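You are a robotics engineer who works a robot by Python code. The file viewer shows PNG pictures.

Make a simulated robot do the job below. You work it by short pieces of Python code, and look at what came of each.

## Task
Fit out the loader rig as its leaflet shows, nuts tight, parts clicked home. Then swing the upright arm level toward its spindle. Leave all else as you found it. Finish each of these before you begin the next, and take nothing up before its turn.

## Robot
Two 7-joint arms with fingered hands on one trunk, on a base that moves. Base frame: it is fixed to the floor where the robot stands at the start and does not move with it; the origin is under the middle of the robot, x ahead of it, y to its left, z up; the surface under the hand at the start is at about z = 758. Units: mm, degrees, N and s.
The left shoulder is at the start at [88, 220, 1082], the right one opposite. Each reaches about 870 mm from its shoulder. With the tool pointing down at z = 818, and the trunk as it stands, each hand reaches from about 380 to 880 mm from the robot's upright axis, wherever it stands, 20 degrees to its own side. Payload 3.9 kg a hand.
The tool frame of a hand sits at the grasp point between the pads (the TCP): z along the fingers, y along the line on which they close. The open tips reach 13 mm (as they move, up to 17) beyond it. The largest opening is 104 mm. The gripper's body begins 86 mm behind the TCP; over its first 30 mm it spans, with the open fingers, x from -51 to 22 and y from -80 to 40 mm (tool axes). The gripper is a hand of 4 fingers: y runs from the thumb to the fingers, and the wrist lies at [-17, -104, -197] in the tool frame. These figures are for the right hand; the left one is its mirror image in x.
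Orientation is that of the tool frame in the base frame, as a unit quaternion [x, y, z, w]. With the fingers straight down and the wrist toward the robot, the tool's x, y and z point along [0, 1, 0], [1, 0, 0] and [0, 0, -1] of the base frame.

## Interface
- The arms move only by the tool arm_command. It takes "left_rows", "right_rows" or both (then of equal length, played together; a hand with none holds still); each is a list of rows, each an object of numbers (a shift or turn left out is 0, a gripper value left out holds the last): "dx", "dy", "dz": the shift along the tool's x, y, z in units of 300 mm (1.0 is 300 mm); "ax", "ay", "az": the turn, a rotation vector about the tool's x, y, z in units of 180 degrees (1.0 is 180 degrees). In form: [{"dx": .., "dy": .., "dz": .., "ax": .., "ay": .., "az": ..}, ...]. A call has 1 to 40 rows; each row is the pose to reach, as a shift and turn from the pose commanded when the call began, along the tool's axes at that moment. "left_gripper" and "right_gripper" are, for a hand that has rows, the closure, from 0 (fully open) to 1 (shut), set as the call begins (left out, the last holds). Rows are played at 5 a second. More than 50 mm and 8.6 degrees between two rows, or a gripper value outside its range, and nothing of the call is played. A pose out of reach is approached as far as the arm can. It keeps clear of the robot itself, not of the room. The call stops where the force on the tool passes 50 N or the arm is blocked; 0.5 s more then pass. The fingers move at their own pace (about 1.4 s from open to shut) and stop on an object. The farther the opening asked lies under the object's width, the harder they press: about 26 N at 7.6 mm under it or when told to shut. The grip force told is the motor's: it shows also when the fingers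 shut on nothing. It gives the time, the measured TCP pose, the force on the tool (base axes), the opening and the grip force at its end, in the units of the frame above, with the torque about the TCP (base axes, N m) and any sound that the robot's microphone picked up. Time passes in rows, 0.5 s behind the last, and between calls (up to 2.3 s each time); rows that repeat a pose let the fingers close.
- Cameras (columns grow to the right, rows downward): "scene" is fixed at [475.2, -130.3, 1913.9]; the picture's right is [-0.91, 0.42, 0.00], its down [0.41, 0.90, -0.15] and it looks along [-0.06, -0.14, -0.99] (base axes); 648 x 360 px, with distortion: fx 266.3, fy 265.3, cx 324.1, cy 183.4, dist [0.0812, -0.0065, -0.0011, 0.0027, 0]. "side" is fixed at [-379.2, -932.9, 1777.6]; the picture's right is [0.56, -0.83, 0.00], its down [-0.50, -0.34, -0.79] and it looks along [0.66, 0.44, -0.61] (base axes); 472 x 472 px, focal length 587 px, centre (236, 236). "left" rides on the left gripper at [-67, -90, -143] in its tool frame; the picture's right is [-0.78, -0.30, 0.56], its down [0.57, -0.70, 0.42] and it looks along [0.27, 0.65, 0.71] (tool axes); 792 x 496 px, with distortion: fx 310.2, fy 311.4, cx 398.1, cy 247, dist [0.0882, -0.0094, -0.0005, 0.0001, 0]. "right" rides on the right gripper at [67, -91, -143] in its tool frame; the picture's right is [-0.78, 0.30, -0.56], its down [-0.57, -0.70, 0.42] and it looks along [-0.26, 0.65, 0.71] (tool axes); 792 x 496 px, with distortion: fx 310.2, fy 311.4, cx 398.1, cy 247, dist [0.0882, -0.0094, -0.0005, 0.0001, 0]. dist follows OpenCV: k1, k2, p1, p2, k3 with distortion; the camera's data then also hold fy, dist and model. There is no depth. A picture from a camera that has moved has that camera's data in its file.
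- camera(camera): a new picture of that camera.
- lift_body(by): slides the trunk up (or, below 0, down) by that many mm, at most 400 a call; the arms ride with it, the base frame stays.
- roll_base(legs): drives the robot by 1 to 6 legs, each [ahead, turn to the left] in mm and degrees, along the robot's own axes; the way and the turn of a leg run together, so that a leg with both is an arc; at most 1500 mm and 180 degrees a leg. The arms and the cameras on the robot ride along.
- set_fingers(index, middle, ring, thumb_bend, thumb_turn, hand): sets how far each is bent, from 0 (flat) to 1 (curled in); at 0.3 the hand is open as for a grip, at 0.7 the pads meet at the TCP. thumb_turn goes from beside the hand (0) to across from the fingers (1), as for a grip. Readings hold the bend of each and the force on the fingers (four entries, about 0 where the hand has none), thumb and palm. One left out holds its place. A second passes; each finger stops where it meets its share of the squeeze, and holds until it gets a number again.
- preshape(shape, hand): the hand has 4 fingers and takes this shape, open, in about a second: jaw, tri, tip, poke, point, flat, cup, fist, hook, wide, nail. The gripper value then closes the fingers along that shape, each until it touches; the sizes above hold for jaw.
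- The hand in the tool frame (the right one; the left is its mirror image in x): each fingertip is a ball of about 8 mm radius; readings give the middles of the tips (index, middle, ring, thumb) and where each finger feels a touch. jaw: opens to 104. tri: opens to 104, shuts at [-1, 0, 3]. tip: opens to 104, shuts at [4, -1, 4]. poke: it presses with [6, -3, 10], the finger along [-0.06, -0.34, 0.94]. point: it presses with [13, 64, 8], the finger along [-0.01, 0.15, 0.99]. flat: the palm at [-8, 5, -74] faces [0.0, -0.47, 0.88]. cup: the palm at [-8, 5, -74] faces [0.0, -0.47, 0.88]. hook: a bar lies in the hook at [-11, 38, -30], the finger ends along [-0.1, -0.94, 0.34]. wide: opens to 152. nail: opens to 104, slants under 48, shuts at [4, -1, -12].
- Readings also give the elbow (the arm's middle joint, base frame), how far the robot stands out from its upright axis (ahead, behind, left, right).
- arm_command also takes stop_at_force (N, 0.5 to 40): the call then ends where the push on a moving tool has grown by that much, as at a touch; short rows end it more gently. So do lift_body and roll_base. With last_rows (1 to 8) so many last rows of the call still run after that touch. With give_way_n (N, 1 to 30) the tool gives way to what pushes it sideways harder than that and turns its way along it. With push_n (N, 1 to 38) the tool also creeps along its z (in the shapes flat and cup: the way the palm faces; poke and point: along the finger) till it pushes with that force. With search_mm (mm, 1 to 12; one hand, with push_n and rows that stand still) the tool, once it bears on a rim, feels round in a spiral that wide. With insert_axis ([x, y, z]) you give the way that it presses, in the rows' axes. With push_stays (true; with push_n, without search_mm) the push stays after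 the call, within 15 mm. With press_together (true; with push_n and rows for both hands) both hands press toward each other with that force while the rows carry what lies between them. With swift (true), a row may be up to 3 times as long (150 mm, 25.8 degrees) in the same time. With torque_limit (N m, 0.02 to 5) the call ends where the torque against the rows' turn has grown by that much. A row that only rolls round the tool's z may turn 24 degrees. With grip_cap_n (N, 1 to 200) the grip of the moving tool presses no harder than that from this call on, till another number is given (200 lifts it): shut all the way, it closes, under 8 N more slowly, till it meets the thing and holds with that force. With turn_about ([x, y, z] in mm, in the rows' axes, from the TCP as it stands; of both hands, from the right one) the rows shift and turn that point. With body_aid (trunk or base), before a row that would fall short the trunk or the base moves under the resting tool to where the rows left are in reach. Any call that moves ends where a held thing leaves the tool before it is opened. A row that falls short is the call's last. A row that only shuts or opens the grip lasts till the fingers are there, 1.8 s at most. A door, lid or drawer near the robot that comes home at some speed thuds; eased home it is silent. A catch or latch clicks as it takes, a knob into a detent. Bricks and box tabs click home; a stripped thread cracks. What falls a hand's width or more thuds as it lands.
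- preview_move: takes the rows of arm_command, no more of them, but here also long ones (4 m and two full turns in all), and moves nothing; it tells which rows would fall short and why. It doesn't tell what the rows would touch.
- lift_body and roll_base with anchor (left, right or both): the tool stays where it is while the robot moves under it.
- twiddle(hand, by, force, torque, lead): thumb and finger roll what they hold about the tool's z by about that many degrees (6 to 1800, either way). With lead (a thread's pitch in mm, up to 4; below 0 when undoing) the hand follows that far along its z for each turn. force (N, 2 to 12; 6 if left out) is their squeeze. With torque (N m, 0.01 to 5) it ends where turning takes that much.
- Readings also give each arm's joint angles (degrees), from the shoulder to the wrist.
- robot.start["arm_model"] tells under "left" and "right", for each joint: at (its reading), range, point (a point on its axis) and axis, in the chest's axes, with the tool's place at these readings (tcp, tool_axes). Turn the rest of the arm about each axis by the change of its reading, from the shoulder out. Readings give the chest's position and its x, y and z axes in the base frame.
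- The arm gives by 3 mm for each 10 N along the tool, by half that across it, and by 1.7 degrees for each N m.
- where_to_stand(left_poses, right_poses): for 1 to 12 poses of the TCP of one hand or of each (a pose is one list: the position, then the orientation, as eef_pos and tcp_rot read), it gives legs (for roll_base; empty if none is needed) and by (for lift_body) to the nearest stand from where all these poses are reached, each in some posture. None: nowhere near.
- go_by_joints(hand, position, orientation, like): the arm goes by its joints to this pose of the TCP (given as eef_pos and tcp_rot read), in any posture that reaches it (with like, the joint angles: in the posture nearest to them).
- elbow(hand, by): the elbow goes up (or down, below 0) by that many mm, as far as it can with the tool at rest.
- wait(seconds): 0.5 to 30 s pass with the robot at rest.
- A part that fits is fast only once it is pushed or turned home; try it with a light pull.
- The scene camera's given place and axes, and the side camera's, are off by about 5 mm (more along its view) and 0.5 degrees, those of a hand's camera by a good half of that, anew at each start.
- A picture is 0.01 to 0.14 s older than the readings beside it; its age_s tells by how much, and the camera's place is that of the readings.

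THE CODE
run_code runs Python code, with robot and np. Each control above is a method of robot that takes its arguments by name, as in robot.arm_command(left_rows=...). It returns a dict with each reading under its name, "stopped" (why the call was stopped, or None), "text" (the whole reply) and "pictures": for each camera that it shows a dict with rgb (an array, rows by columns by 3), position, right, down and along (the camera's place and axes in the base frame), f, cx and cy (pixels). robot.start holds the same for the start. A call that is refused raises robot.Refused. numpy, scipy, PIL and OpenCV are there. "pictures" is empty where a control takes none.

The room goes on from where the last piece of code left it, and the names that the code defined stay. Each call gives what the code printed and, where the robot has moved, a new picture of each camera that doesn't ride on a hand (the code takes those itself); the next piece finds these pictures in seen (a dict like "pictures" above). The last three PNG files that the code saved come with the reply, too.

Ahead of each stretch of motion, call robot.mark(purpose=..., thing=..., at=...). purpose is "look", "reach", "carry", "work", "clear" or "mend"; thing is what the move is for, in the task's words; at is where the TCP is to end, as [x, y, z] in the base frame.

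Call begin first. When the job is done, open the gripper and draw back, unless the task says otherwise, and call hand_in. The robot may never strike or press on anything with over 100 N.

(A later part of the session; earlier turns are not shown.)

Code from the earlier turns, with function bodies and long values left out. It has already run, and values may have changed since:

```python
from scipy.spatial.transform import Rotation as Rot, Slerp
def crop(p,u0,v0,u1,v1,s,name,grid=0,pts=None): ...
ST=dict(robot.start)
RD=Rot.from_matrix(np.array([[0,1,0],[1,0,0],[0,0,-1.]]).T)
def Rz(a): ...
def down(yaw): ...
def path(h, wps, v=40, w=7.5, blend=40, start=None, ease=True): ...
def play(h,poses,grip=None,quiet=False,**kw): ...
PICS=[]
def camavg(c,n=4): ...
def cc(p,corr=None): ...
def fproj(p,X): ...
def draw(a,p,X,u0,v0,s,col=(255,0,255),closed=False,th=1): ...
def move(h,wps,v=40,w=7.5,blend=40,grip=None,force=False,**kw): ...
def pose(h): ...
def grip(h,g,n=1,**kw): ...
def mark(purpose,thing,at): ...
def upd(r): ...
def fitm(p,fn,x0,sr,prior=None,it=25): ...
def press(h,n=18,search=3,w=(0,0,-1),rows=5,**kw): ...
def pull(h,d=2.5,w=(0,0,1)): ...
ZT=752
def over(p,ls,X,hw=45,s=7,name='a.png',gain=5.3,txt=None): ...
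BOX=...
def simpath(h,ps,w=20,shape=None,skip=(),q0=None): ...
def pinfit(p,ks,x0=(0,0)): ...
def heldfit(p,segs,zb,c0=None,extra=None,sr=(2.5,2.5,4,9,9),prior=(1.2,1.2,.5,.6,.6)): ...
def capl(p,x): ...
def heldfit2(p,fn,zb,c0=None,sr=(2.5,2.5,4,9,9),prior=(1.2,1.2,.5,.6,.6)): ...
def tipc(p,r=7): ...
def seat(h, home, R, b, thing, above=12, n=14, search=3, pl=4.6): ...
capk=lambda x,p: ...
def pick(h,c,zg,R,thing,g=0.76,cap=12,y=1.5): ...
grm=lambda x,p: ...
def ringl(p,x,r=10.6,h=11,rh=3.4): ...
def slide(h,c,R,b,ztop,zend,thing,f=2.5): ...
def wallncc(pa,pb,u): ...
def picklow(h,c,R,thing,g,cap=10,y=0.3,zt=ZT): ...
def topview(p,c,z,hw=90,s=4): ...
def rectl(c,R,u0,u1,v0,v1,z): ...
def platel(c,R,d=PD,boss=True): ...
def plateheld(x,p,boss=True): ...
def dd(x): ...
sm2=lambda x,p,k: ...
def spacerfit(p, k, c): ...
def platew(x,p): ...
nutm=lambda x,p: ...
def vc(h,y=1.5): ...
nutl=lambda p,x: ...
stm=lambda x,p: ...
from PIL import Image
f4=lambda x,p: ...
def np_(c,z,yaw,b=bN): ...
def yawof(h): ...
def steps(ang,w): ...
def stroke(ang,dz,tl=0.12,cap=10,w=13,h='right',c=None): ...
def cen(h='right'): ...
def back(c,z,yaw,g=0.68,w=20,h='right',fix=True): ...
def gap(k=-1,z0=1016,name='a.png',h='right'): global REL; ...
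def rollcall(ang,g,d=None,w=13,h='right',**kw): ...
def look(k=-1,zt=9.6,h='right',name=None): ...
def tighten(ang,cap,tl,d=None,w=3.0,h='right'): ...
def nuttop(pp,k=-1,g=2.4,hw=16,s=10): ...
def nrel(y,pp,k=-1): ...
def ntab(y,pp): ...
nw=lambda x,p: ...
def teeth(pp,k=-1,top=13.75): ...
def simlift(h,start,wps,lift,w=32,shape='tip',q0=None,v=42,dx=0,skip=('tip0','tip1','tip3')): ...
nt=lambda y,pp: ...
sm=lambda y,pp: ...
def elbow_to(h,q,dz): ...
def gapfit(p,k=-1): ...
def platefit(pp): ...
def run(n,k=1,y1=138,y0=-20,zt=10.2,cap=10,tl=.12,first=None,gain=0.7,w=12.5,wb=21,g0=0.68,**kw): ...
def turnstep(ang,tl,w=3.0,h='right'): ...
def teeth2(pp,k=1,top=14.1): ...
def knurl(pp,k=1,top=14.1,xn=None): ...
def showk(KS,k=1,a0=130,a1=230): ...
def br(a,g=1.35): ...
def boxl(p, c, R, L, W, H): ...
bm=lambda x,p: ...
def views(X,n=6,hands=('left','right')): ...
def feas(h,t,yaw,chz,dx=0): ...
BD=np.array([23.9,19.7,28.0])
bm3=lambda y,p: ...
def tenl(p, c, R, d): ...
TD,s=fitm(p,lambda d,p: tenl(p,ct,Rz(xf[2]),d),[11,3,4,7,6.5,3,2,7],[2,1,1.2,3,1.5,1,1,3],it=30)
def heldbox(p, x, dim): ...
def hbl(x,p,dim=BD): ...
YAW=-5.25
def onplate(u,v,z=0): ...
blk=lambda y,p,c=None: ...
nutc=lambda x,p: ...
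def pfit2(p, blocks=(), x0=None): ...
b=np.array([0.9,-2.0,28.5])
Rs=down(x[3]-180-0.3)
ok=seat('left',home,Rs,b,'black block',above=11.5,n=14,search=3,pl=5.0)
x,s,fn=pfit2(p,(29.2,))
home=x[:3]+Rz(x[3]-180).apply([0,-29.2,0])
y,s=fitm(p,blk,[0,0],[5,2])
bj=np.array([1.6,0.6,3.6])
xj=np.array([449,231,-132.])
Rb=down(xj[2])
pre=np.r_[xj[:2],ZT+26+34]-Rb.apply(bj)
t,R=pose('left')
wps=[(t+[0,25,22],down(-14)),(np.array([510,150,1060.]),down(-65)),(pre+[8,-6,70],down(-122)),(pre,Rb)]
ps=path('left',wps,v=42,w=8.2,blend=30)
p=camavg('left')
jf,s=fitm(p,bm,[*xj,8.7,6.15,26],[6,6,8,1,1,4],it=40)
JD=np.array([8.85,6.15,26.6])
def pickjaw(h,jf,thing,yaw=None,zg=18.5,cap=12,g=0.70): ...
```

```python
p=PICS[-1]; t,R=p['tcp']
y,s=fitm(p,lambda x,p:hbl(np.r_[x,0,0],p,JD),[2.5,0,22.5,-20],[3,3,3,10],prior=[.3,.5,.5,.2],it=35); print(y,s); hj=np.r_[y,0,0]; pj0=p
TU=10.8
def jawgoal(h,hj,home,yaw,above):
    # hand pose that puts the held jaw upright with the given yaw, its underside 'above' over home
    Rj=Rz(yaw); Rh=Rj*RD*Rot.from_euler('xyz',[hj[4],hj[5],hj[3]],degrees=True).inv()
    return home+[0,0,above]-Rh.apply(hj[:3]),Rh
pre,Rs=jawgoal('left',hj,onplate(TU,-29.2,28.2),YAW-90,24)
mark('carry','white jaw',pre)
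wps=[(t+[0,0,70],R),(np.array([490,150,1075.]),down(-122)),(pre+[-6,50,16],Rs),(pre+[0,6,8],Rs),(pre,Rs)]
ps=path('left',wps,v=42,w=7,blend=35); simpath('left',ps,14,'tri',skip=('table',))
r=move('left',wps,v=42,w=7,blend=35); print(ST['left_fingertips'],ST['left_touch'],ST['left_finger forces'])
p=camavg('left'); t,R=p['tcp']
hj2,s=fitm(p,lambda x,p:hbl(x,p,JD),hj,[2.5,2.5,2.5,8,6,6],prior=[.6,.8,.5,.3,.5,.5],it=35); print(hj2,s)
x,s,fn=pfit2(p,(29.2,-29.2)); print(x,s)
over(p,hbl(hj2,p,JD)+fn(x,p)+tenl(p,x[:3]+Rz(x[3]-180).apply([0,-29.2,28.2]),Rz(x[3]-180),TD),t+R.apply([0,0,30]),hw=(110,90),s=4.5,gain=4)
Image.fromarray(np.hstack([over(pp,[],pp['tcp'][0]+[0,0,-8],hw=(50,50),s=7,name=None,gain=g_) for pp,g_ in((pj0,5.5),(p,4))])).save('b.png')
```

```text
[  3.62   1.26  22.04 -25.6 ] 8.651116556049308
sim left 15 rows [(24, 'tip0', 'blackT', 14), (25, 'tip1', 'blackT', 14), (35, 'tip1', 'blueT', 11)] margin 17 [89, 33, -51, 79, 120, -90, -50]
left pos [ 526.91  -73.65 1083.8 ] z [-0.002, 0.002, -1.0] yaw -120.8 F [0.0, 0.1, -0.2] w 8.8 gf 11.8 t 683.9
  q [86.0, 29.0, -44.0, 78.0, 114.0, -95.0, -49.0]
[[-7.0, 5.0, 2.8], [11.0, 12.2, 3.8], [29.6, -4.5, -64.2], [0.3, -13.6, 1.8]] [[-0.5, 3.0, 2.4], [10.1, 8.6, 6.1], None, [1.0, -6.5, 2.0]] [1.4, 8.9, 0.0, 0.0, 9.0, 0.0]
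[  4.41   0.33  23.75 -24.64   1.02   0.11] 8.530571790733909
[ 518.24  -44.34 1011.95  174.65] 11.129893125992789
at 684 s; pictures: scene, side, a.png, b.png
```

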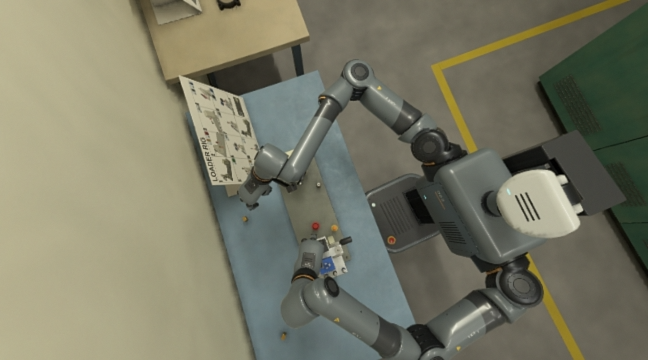

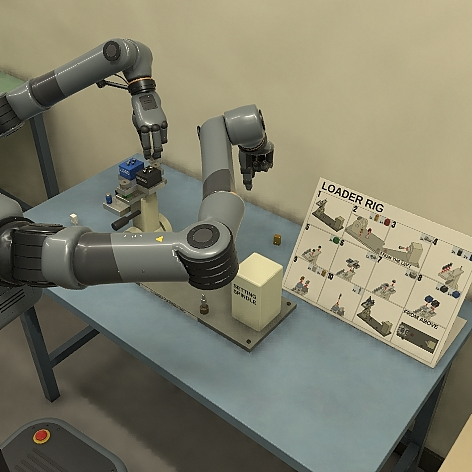

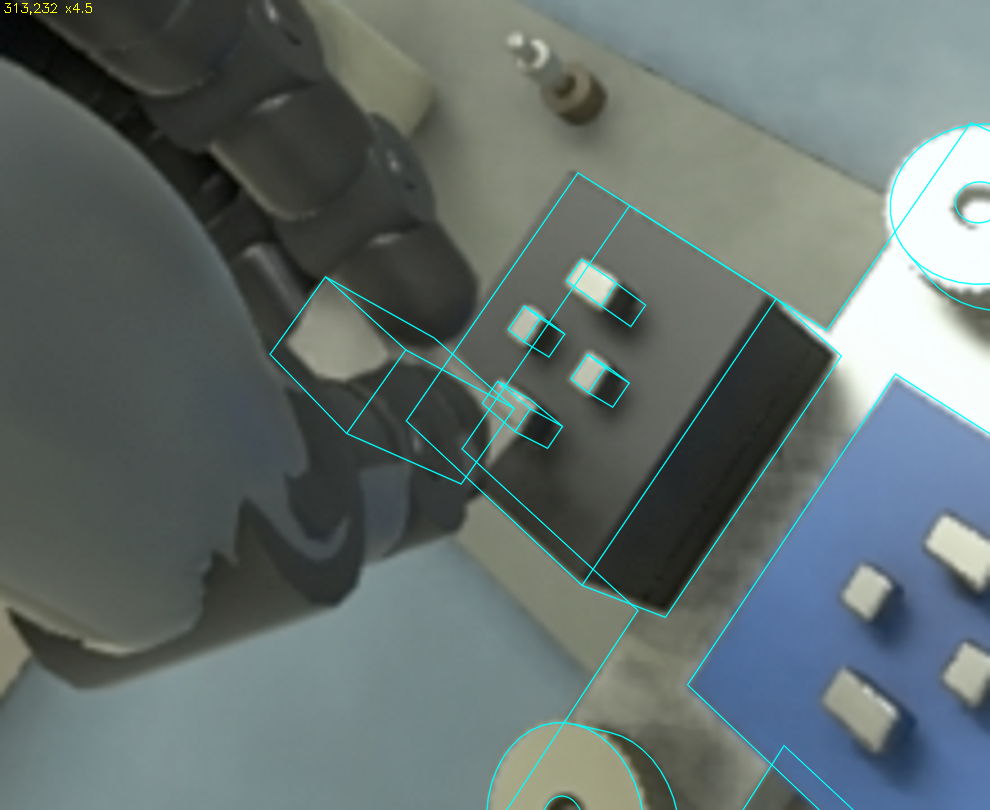

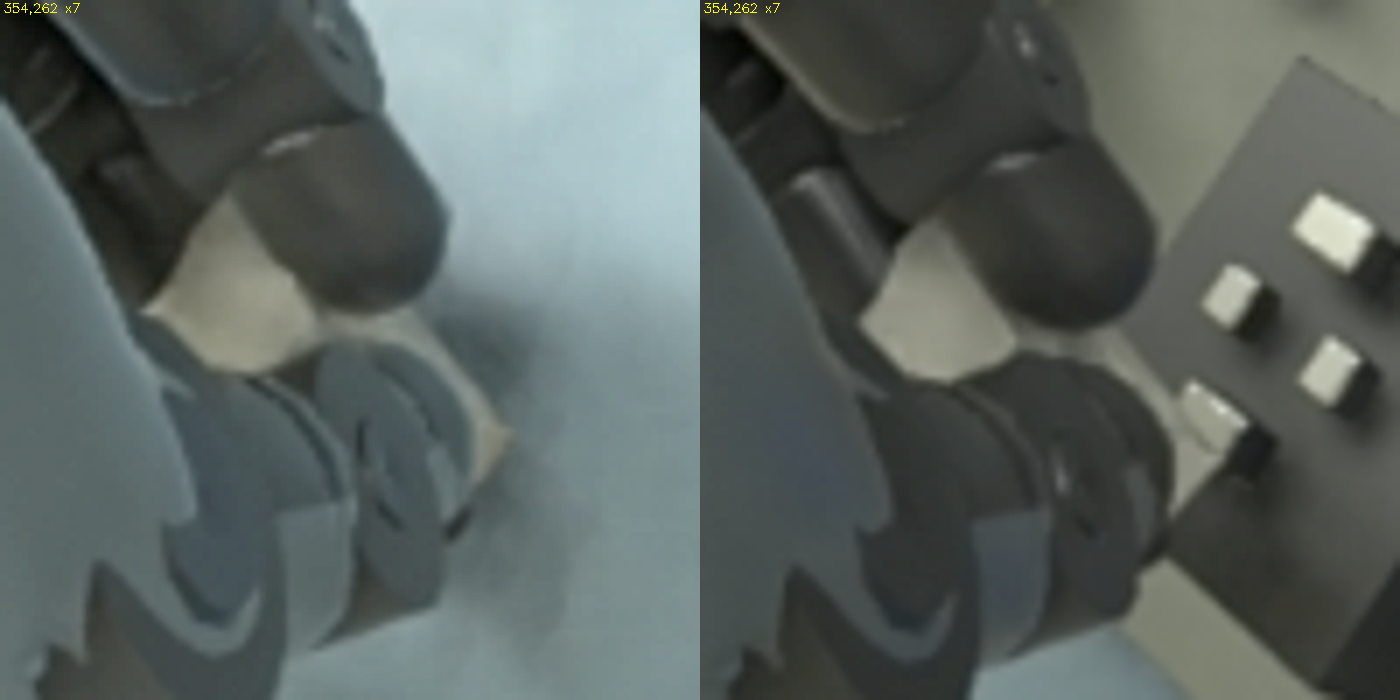

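```python
p=camavg('left',10)
a=crop(p,368,282,440,346,14,None,grid=10); Image.fromarray(np.clip(a.astype(float)**0.8*3.6,0,255).astype(np.uint8)).save('a.png')
```

```text
at 684 s; pictures: a.png
```

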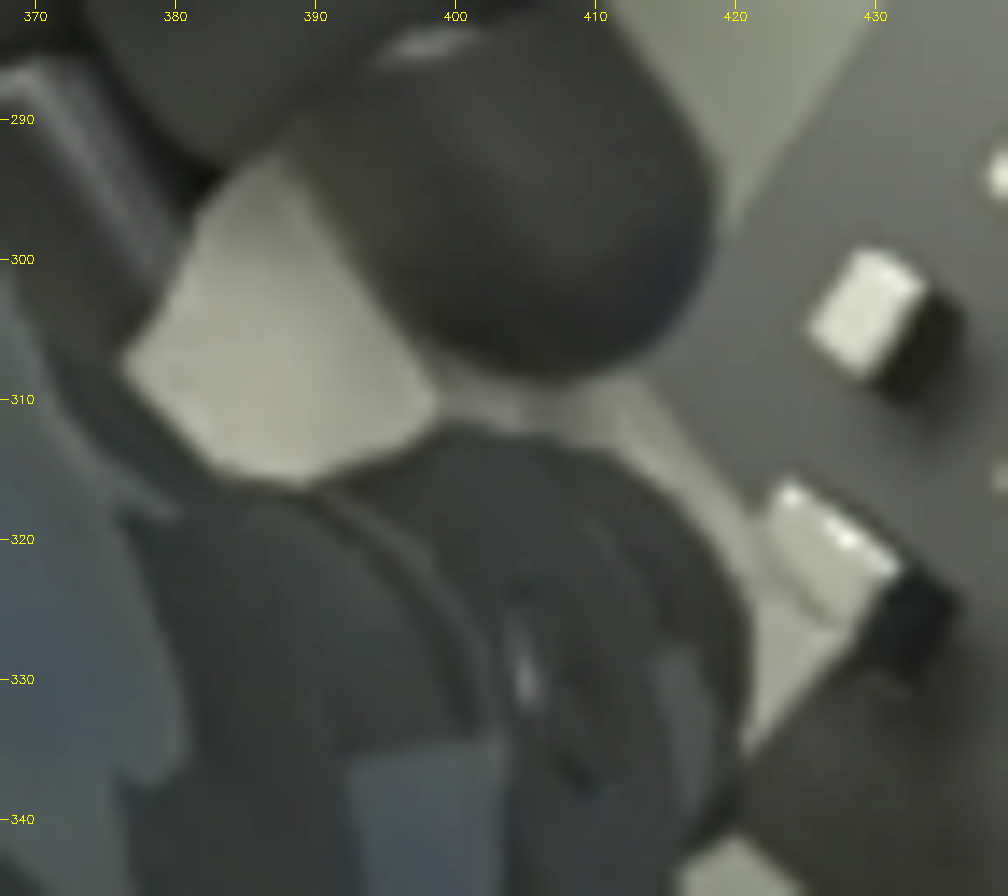

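```python
from scipy.optimize import least_squares
def jawfit(p,pts,x0,dim=None,zoom=(368,282,14),rt=6.6,wt=0.5,tips=(0,1,3),pr=(.03,.03,.03,.02,.05,.05)):
    # pts: (X,Y,corner) or (X,Y,corner,corner) ; corner=(side x sign, end y sign, top 1/bottom 0) in the tool-aligned jaw frame
    dim=JD if dim is None else dim; q=cc(p); t,R=p['tcp']; x0=np.array(x0,float)
    def res(x):
        Rl=Rot.from_euler('xyz',[x[4],x[5],x[3]],degrees=True)
        W=lambda k: fproj(q,t+R.apply(x[:3]+Rl.apply([k[0]*dim[1],k[1]*dim[0],-k[2]*dim[2]])))[0]
        out=[]
        for e in pts:
            u=np.array([zoom[0]+e[0]/zoom[2]-.5,zoom[1]+e[1]/zoom[2]-.5])
            if len(e)==3: out+=list(W(e[2])-u)
            else:
                a,b=W(e[2]),W(e[3]); d=(b-a)/np.linalg.norm(b-a); out.append((u-a)[0]*d[1]-(u-a)[1]*d[0])
        for i in tips:
            l=Rl.inv().apply(p['tips'][i]-x[:3]); d=np.abs(l[:2])-[dim[1],dim[0]]; dist=np.linalg.norm(np.maximum(d,0))+min(d.max(),0); out.append(wt*(dist-rt))
        return np.r_[out,(x-x0)*pr]
    o=least_squares(res,x0); print('jaw',o.x,'res',np.round(o.fun[:-6],1)); return o.x
A_,B_,C_,D_=(1,1,1),(-1,1,1),(-1,-1,1),(-1,-1,0)
pts=[(120,365,A_),(165,300,A_,B_),(272,150,B_),(400,330,B_,C_),(443,400,C_),(200,455,A_,(1,-1,1)),(640,378,(-1,1,0),D_),(750,520,(-1,1,0),D_),(848,633,D_),(748,752,D_,(1,-1,0))]
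hj3=jawfit(p,pts,[3,0,24,-22,0,0])
hj4=jawfit(p,pts,[3,0,24,-22,0,0],wt=0.01)
t,R=p['tcp']; over(p,hbl(hj3,p,JD),t+R.apply([0,0,10]),hw=(45,40),s=10,gain=4.3)
```

```text
jaw [  3.65  -2.12  24.7  -17.24  10.25  -0.16] res [-1.4  0.1 -0.4  1.1  0.  -0.8  1.2 -0.4  2.9 -0.7 -0.6  0.3  0.4 -0.2 -0.2 -1.8  0.2]
jaw [  5.87   0.84  29.99 -17.14  11.9   -0.71] res [-0.5  0.1  0.3  1.5  0.6 -0.5  0.4 -0.8  2.3 -0.6 -0.4 -0.5  0.   0.6  0.  -0.1  0.1]
at 684 s; pictures: a.png
```

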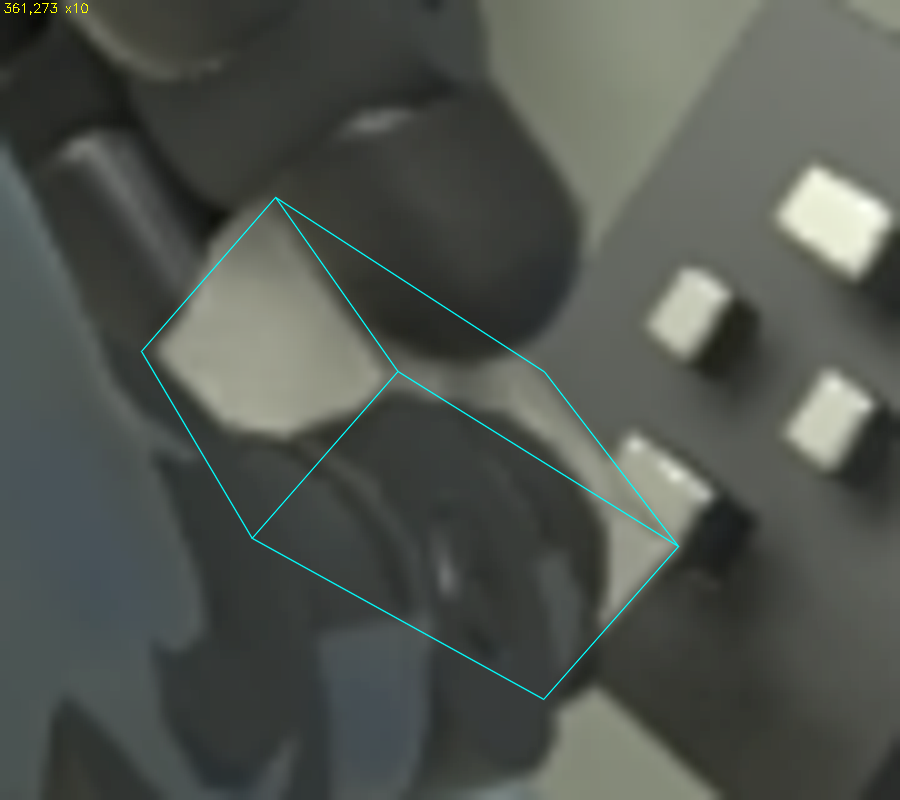

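```python
def zoomed(pp,ls=(),z=(368,282,440,346),s=11,g=3.6):
    a=crop(pp,*z,s,None); a=np.clip(a.astype(float)**0.8*g,0,255).astype(np.uint8)
    for l in ls: draw(a,cc(pp),l,z[0],z[1],s,(0,255,255))
    return a
Image.fromarray(np.vstack([np.hstack([zoomed(pj0,g=4.6),zoomed(p)]),np.hstack([zoomed(pj0,hbl(hj,pj0,JD),g=4.6),zoomed(p,hbl(hj+[0,0,3,0,0,0],p,JD))])])).save('a.png')
print(pj0['tips'],p['tips'],pj0['tcp'][0])
```

```text
[[ -6.8   5.8   1.5]
 [ 10.9  12.7   4.2]
 [ 29.5  -7.  -57.6]
 [ -0.8 -12.1   1.4]] [[ -7.    5.    2.8]
 [ 11.   12.2   3.8]
 [ 29.6  -4.5 -64.2]
 [  0.3 -13.6   1.8]] [448.89 232.92 775.09]
at 684 s; pictures: a.png
```

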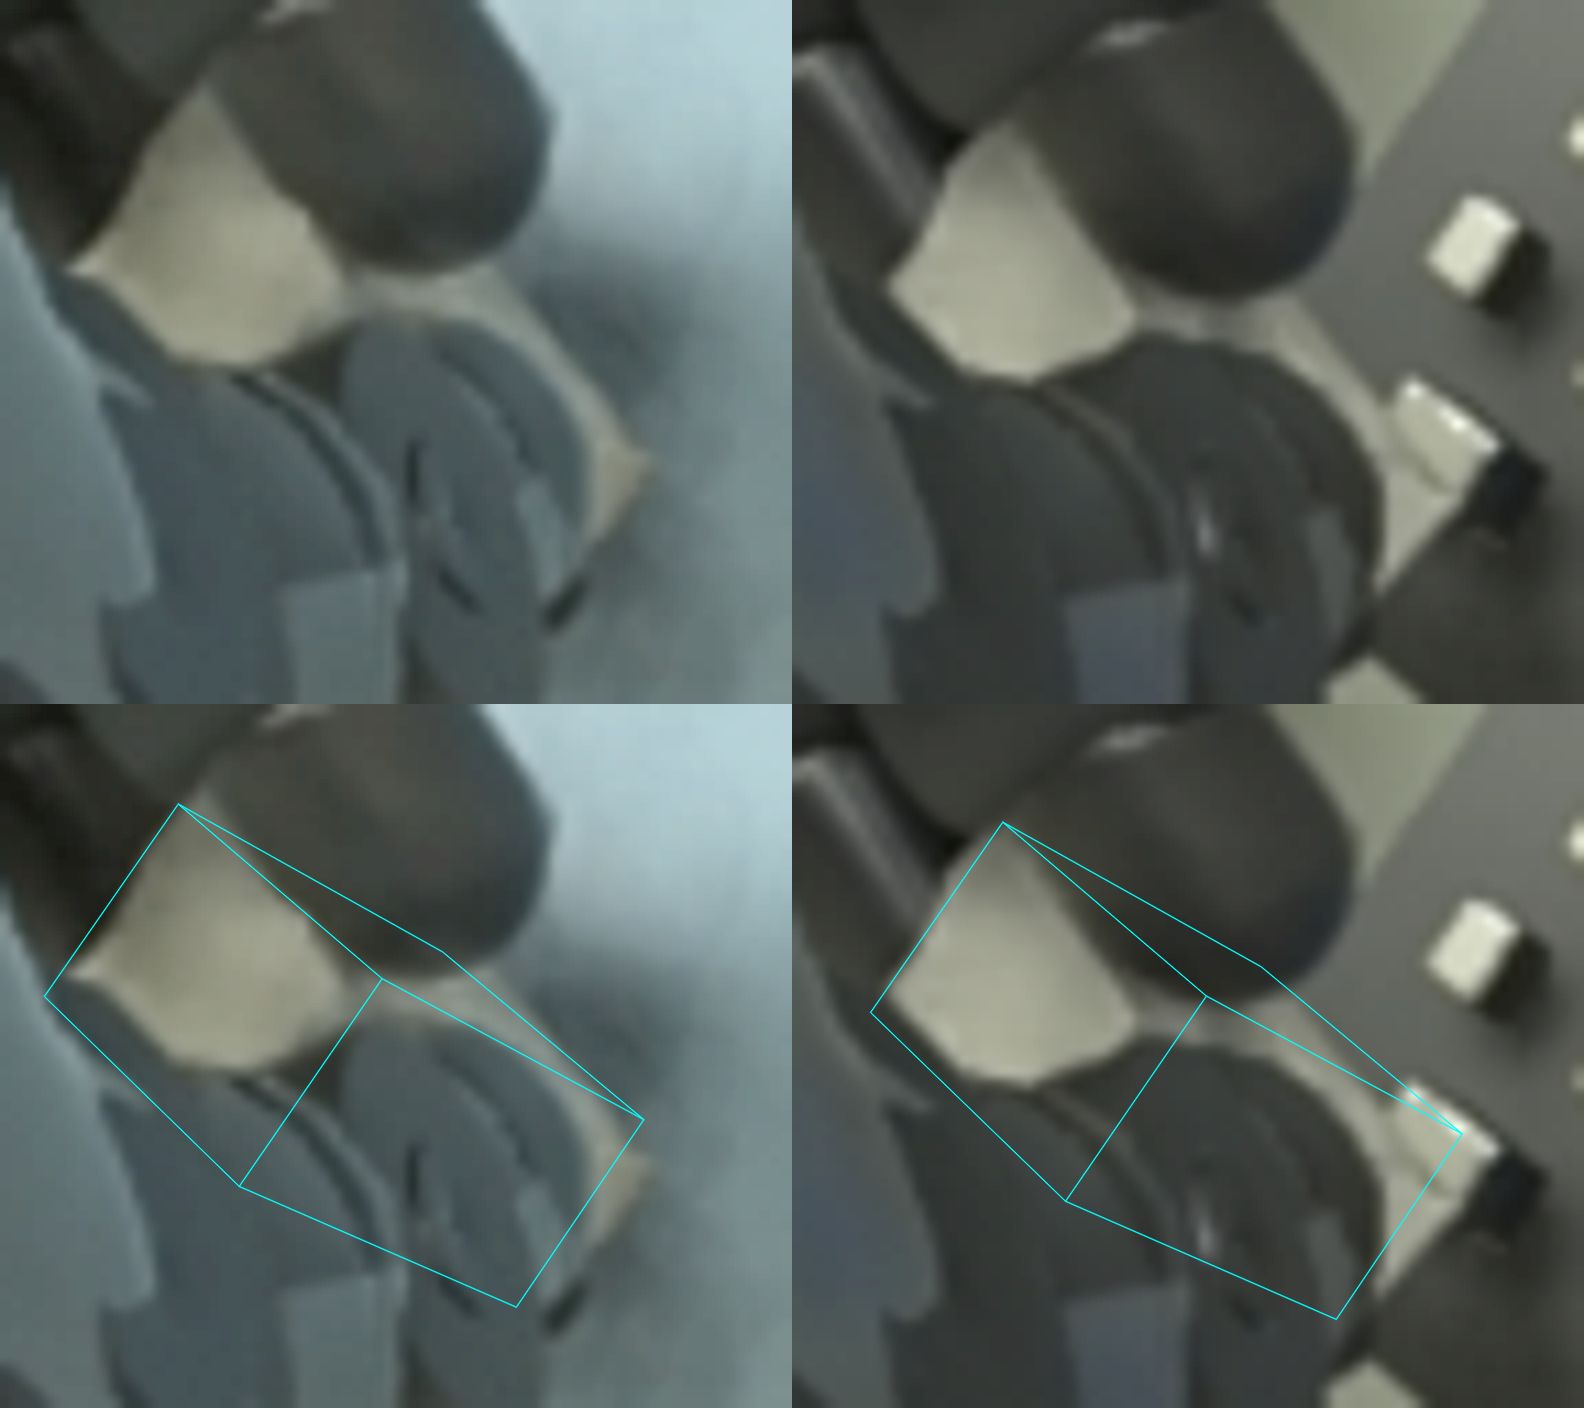

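```python
E_=(-1,1,0); F_=(1,-1,0)
z11=(368,282,11)
pts0=[(100,235,A_,B_),(160,140,A_,B_),(205,85,B_),(315,225,B_,C_),(345,290,C_),(497,275,E_,D_),(575,375,E_,D_),(655,468,D_),(595,552,D_,F_)]
pts1=[(905-792,265,A_,B_),(950-792,165,A_,B_),(1120-792,285,B_,C_),(1140-792,320,C_),(1297-792,300,E_,D_),(1380-792,405,E_,D_),(1460-792,498,D_),(1382-792,590,D_,F_)]
for wt in(0.1,0.5,1.0):
    h0=jawfit(pj0,pts0,[3,0,22.5,-20,5,0],zoom=z11,wt=wt,pr=(.03,.03,.8,.1,.15,.1))
    h1=jawfit(p,pts1,[3,0,24,-20,5,0],zoom=z11,wt=wt,pr=(.03,.03,.1,.1,.15,.1))
    if wt==0.5: H0,H1=h0,h1
Image.fromarray(np.hstack([zoomed(pj0,hbl(H0,pj0,JD),g=4.6),zoomed(p,hbl(H1,p,JD))])).save('a.png')
```

```text
jaw [  2.94  -1.33  22.4  -18.12   8.59  -0.19] res [-0.9  0.5  0.2  0.7  0.6  0.6 -0.5 -0.1 -0.3  0.2  0.2  0.5 -0.1 -0.3 -0.1]
jaw [  3.09  -2.99  22.72 -19.65   8.95  -1.54] res [-1.2  1.2  0.3  0.2 -0.1  0.3 -0.2 -0.  -0.3 -0.1 -0.  -0.2 -0.1]
jaw [  2.86  -1.46  22.19 -18.3    8.46  -0.19] res [-0.9  0.5  0.1  0.8  0.7  0.6 -0.4  0.  -0.3  0.3  0.2  0.4 -0.6 -1.2 -0.6]
jaw [  3.06  -3.04  22.62 -19.72   8.87  -1.54] res [-1.2  1.2  0.3  0.2 -0.   0.3 -0.2 -0.  -0.3 -0.1 -0.  -0.8 -0.7]
jaw [  2.82  -1.59  22.03 -18.72   8.31  -0.22] res [-0.8  0.5 -0.1  1.   0.7  0.7 -0.4  0.2 -0.2  0.3  0.2  0.4 -1.2 -2.1 -1.5]
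jaw [  3.07  -3.01  22.62 -19.87   8.73  -1.55] res [-1.2  1.2  0.3  0.3 -0.   0.3 -0.2 -0.  -0.4 -0.1 -0.  -1.5 -1.5]
at 684 s; pictures: a.png
```

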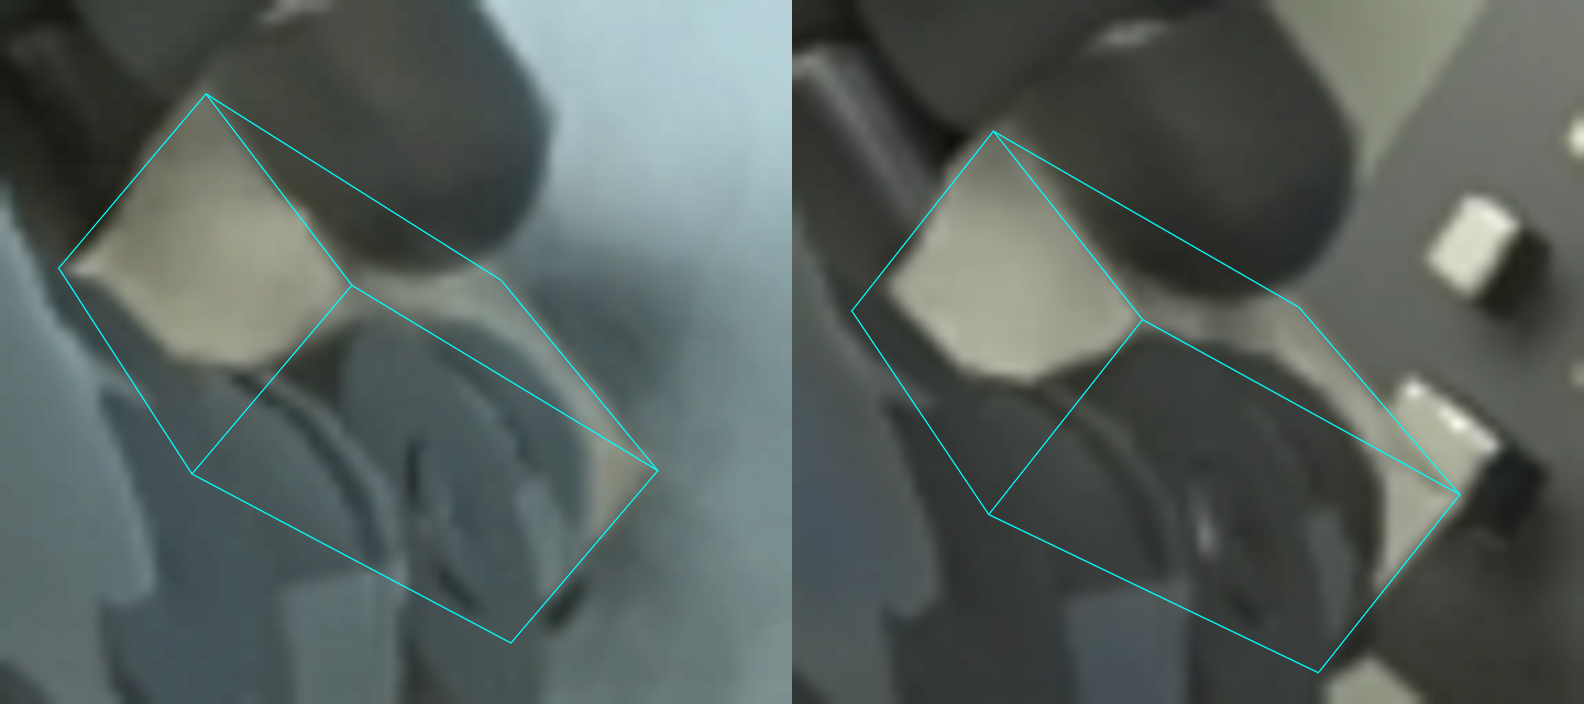

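```python
def blockfit(p,v,x0=None,skip=()):
    # top outline and tenons of the block at v; gives the middle of its top and the yaw
    def fn(y,p):
        R=Rz(y[3]); c=np.array(y[:3]); tl=[]
        for s in(-1,1):
            if s not in skip: tl+=[rectl(c,R,s*TD[0]-2.2,s*TD[0]+2.2,-3.7,3.7,TD[3])]
            tl+=[rectl(c,R,-2.3,2.3,s*TD[4]-1.8,s*TD[4]+1.8,TD[7])]
        return boxl(p,c-[0,0,28],R,*BD)+tl
    y,s=fitm(p,fn,np.r_[onplate(0,v,28.2),YAW] if x0 is None else x0,[3.5,3.5,3,1.5],prior=[.3,.3,.5,.8]); return y,s,fn
yb,s,fb=blockfit(p,-29.2,np.r_[x[:3]+Rz(x[3]-180).apply([0,-29.2,28.2]),x[3]-180]); print(yb,s,x[:3]+Rz(x[3]-180).apply([0,-29.2,28.2]))
ct=x[:3]+Rz(x[3]-180).apply([0,-29.2,28.2])
d,s=fitm(p,lambda d,p:[rectl(ct,Rz(x[3]-180),-d[0]-2.2,-d[0]+2.2,-3.7,3.7,d[1])],[10.8,9],[1.5,3]); print('tenon',d,s)
home=ct+Rz(x[3]-180).apply([TU,0,0])
pre,Rs=jawgoal('left',H1,home,x[3]-270,14.5); print(pre,Rs.apply([0,0,1]))
mark('carry','white jaw',pre)
ps=path('left',[(pre+[0,0,3],Rs),(pre,Rs)],v=8,w=4,blend=2); simpath('left',ps,14,'tri',skip=('table',))
r=move('left',[(pre+[0,0,3],Rs),(pre,Rs)],v=8,w=4,blend=2)
p=camavg('left',8); t,R=p['tcp']; x,s,fn=pfit2(p,(29.2,-29.2)); print(x,s); ct=x[:3]+Rz(x[3]-180).apply([0,-29.2,28.2]); home=ct+Rz(x[3]-180).apply([TU,0,0])
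print('jaw rel home',heldbox(p,H1,JD)[0]-home,ST['left_fingertips'])
Image.fromarray(np.hstack([zoomed(p,z=(368,272,458,352),s=9),zoomed(p,hbl(H1,p,JD)+fn(x,p)+tenl(p,ct,Rz(x[3]-180),TD),z=(368,272,458,352),s=9)])).save('a.png')
```

```text
[ 515.43  -74.25 1040.11   -5.23] 12.912777276444622 [ 515.52  -73.41 1040.15]
tenon [11.04  8.94] 15.19487094879151
[ 521.94  -72.34 1077.17] [ 0.01 -0.16 -0.99]
sim left 5 rows [(15, 'tip3', 'blackT', 4), (17, 'tip0', 'blackT', 4)] margin 23 [79, 36, -42, 89, 114, -83, -46]
left pos [ 521.45  -71.36 1078.17] z [0.013, -0.16, -0.987] yaw -115.1 F [-0.2, -0.3, 0.2] w 9.5 gf 12.2 t 685.4
  q [78.0, 35.0, -40.0, 89.0, 113.0, -84.0, -45.0]
[ 518.81  -44.08 1011.86  174.68] 11.342548410066795
jaw rel home [-1.06  0.63 15.6 ] [[-6.9, 4.9, 1.9], [11.0, 12.2, 3.8], [29.6, -4.5, -64.2], [1.6, -12.8, 2.8]]
at 685 s; pictures: scene, side, a.png
```

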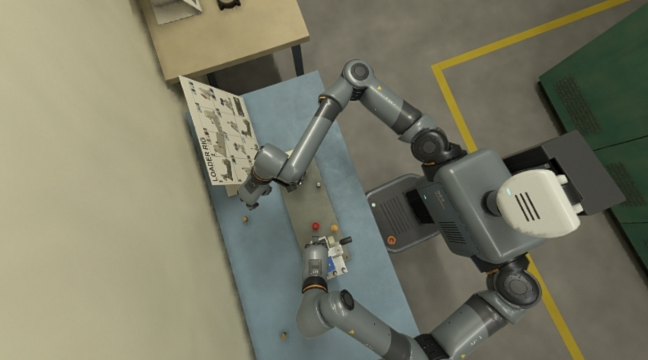

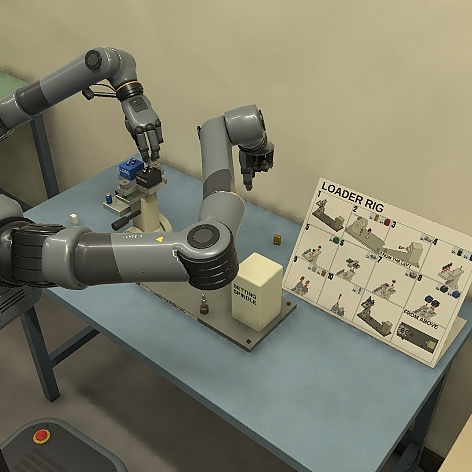

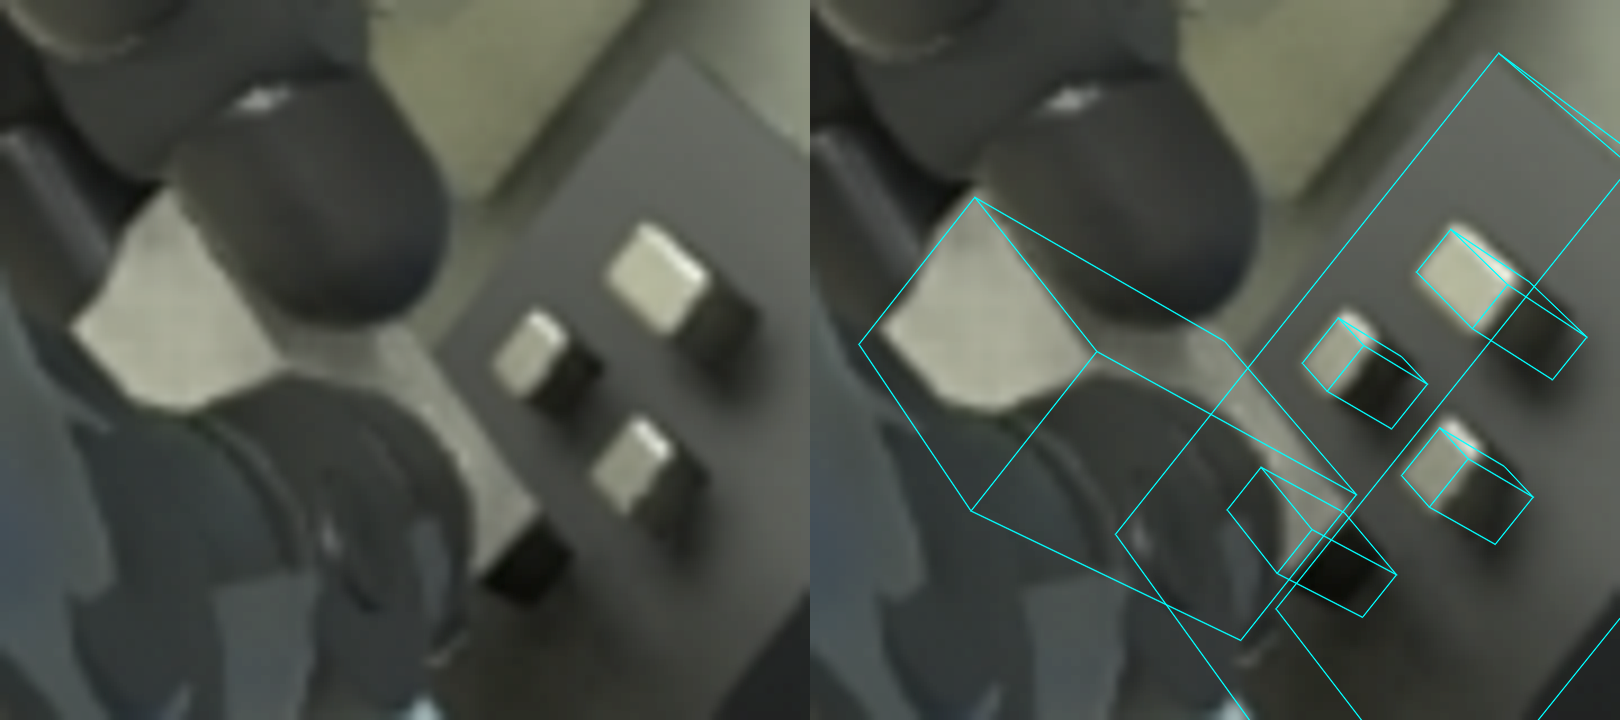

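```python
t,R=pose('left'); d=np.array([0.7,-1.2,0])
mark('work','white jaw',t+d-[0,0,15])
r=play('left',[(t+d+[0,0,-2.5],R),(t+d+[0,0,-4.2],R)],quiet=True)
r=press('left',13,2.5); ok='snap' in r['text']; print(ST['left_fingertips'])
if ok: pull('left',4.6)
p=camavg('left',8); t,R=p['tcp']; x,s,fn=pfit2(p,(29.2,-29.2)); ct=x[:3]+Rz(x[3]-180).apply([0,-29.2,28.2]); home=ct+Rz(x[3]-180).apply([TU,0,0])
print('jaw rel home',heldbox(p,H1,JD)[0]-home)
Image.fromarray(np.hstack([zoomed(p,z=(358,262,458,352),s=8),zoomed(p,boxl(p,home,Rz(x[3]-270),*JD)+fn(x,p),z=(358,262,458,352),s=8)])).save('a.png')
```

```text
left pos [ 524.12  -70.93 1063.58] z [0.02, -0.157, -0.987] yaw -114.9 F [-1.9, 1.0, 2.5] w 9.2 gf 11.8 t 689.9
  > the left tool went since the first touch: [1.3, 1.3, -8.1]
  > heard: snap
  > stopped in row 5 (left hand): it sank and bears again, or is held from two sides; the commanded pose is now the measured one
  moved [  0.98   2.61 -10.13] ff [0.8, 9.8, 0.0, 0.0, 10.8, 0.0] meanF [0.18, 0.53, 4.59]
[[-6.5, 6.4, 3.8], [11.0, 13.0, 4.2], [29.6, -4.5, -64.2], [0.1, -11.7, 1.9]]
left pos [ 523.51  -72.44 1065.09] z [0.018, -0.155, -0.988] yaw -115.0 F [-2.1, 1.5, -6.0] w 8.9 gf 12.4 t 690.8
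  pull: moved 1.5 of 4.6, force 5.0 [-1.79  0.52 -5.04]
jaw rel home [0.39 0.53 2.54]
at 691 s; pictures: scene, side, a.png
```

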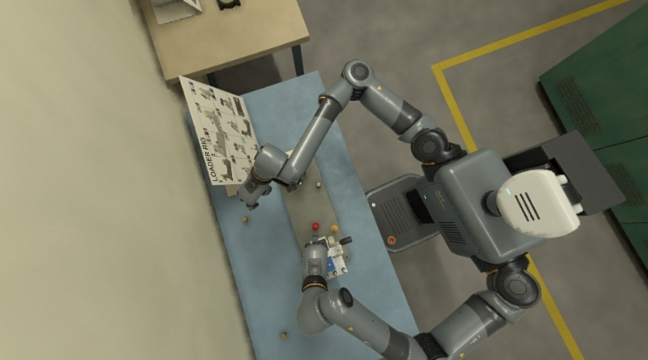

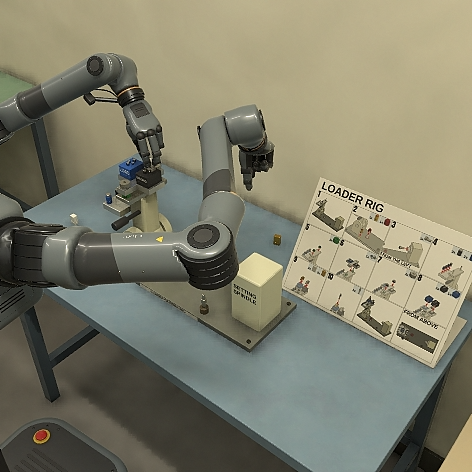

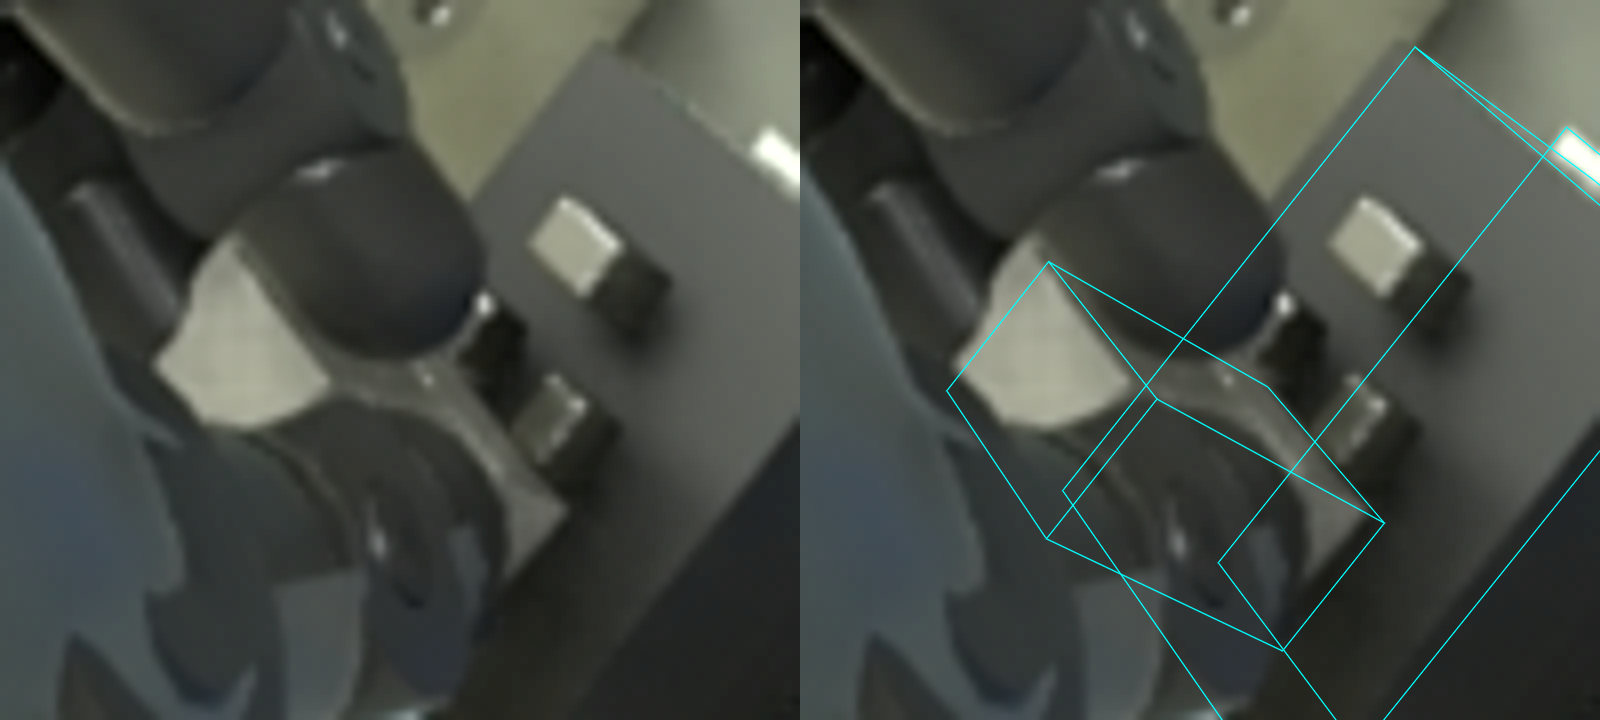

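```python
BOX['w1']=(4.6,17.2,-38,-20,1040,1068)
t,R=pose('left'); mark('clear','white jaw',t+[0,6,40])
ps=[(t,R)]+path('left',[(t+[0,2,22],R),(t+[0,14,42],down(-112))],v=20,w=6,blend=8,ease=False)
r=play('left',ps,grip=0.70,quiet=True)
p=camavg('left',6); pw1=p
r=upd(robot.preshape(shape='tip',hand='left'))
bt_=np.array([-3.7,-0.6,3.6]); xj=np.array([523,253,-100.]); Rb=down(xj[2]+14); pre=np.r_[xj[:2],ZT+26+34]-Rb.apply(bt_)
mark('reach','white jaw',pre-[0,0,41]); t,R=pose('left')
wps=[(np.array([522,160,1070.]),down(-100)),(pre+[0,-8,70],down(-88)),(pre,Rb)]
ps=path('left',wps,v=42,w=8.2,blend=40); simpath('left',ps,60,'tip',skip=('table',))
r=move('left',wps,v=42,w=8.2,blend=40,grip=0.68)
p=camavg('left')
jf,s=fitm(p,bm,[*xj,*JD],[6,6,8,.6,.6,2],it=40,prior=[.1,.1,.1,.5,.5,.5]); print(jf,s)
over(p,bm(jf,p),np.r_[jf[:2],765],hw=(50,45),s=8,gain=4)
x,s,fn=pfit2(pw1,(29.2,-29.2)); ct=x[:3]+Rz(x[3]-180).apply([0,-29.2,28.2]); print(x)
y,s=fitm(pw1,lambda y,p: boxl(p,ct+Rz(x[3]-180).apply([y[0],y[1],y[2]]),Rz(x[3]-270),*JD),[TU,0,0],[1.5,1,4],prior=[.5,2,.1]); print('jaw on block',y,s)
over(pw1,boxl(pw1,ct+Rz(x[3]-180).apply(y),Rz(x[3]-270),*JD)+fn(x,pw1),ct,hw=(90,75),s=5,gain=4,name='b.png')
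```

```text
sim left 14 rows [(31, 'tip0', 'w1', 0), (32, 'tip0', 'blueT', 2), (41, 'f0', 'w1', 0)] margin 24 [34, 70, -38, 102, 107, -68, -60]
left pos [525.01 254.29 814.09] z [-0.002, -0.0, -1.0] yaw -86.2 F [0.3, 0.2, -0.8] w 33.1 gf 0.1 t 702.2
  q [33.0, 69.0, -36.0, 102.0, 106.0, -69.0, -60.0]
[522.99 253.75 -99.03   8.83   6.17  26.89] 12.53151755835843
[ 520.22  -44.9  1014.68  174.85]
jaw on block [10.47 -0.01  2.39] 13.978374011835117
at 702 s; pictures: scene, side, a.png, b.png
```

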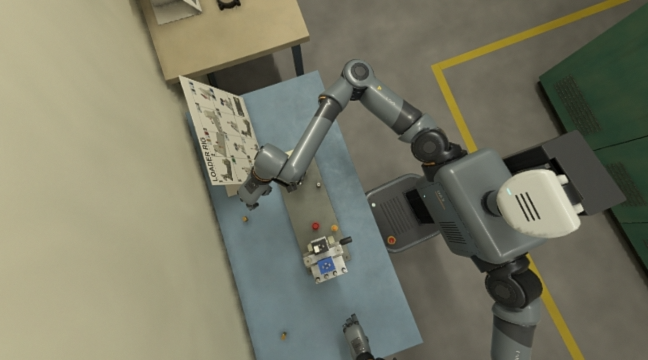

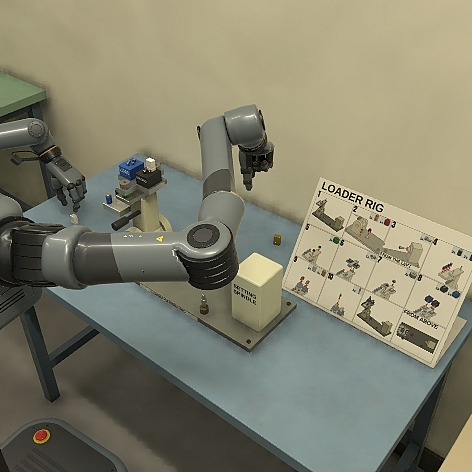

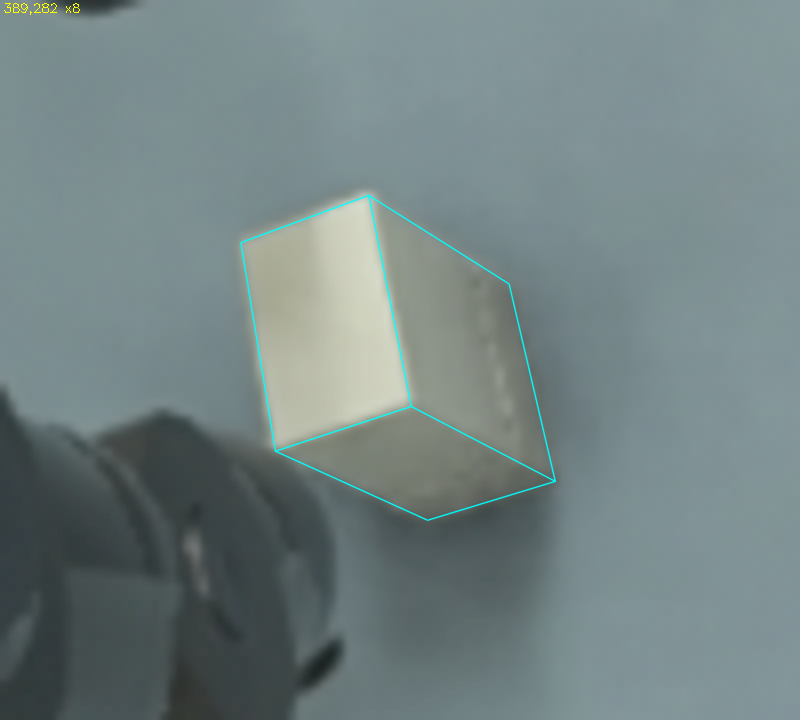

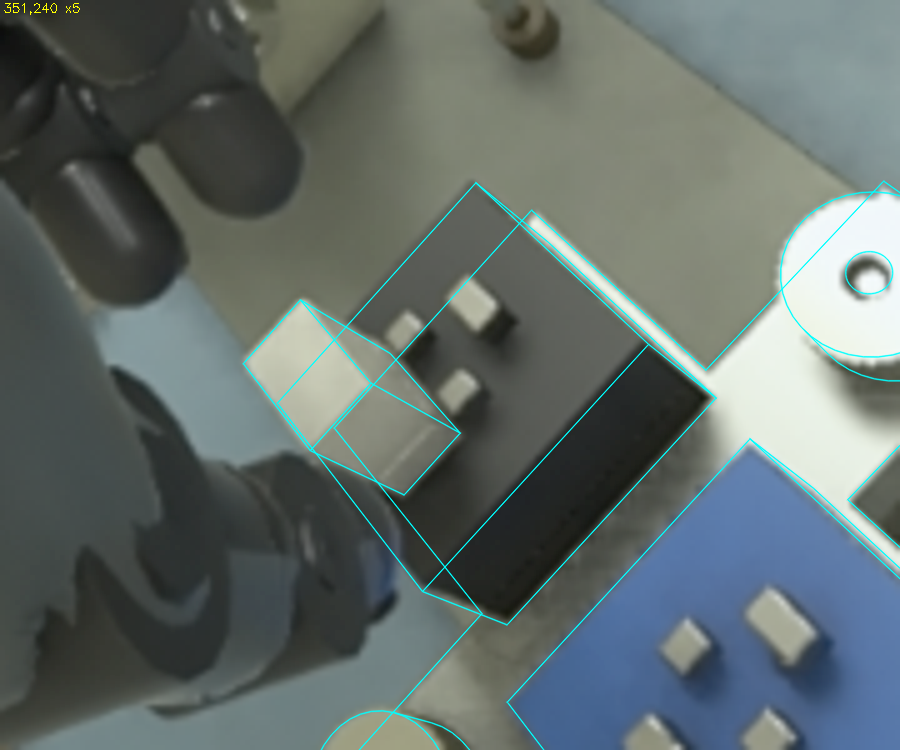

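```python
def pickjaw(h,jf,thing,yaw,zg=18.5,cap=11,g=0.70,dim=None):
    s=1 if h=='left' else -1; b=np.array([-3.6*s,-0.6,3.3]); dim=JD if dim is None else dim
    Rb=down(yaw+14*s); tg=np.r_[jf[:2],ZT+zg]-Rb.apply(b); t,_=pose(h)
    mark('reach',thing,tg)
    r=move(h,[(tg+[0,0,(t[2]-tg[2])*.5],Rb),(tg,Rb)],v=16,blend=6,grip=g,quiet=True)
    r=grip(h,1.0,n=2,grip_cap_n=cap); print(ST[h+'_touch'])
    p=camavg(h,8); t,R=p['tcp']
    hj,sc=fitm(p,lambda x,p:hbl(x,p,dim),[-3.6*s,-1.5,zg+3.6,14*s,2,0],[3,3,3,10,7,6],prior=[.5,.6,.6,.3,.4,.5],it=35); print('held',hj,sc)
    over(p,hbl(hj,p,dim),t+R.apply([0,0,8]),hw=(50,45),s=9,gain=4.8)
    return hj
hj=pickjaw('left',jf,'white jaw',jf[2])
```

```text
left pos [526.08 253.02 773.61] z [0.004, 0.002, -1.0] yaw -84.8 F [-0.4, 0.8, -0.1] w 15.8 gf 10.5 t 705.4
  tips [[-8.2, 14.0, 4.2], [11.1, -4.4, -53.5], [30.3, -7.4, -61.6], [1.3, -14.4, 2.1]] ff [9.8, 0.0, 0.0, 0.1, 9.8, 0.0]
[[-6.0, 8.8, 2.7], None, None, [-1.3, -8.6, 2.5]]
held [-2.34 -1.28 21.09 19.58  4.28 -0.03] 9.998878241342856
at 705 s; pictures: scene, side, a.png
```

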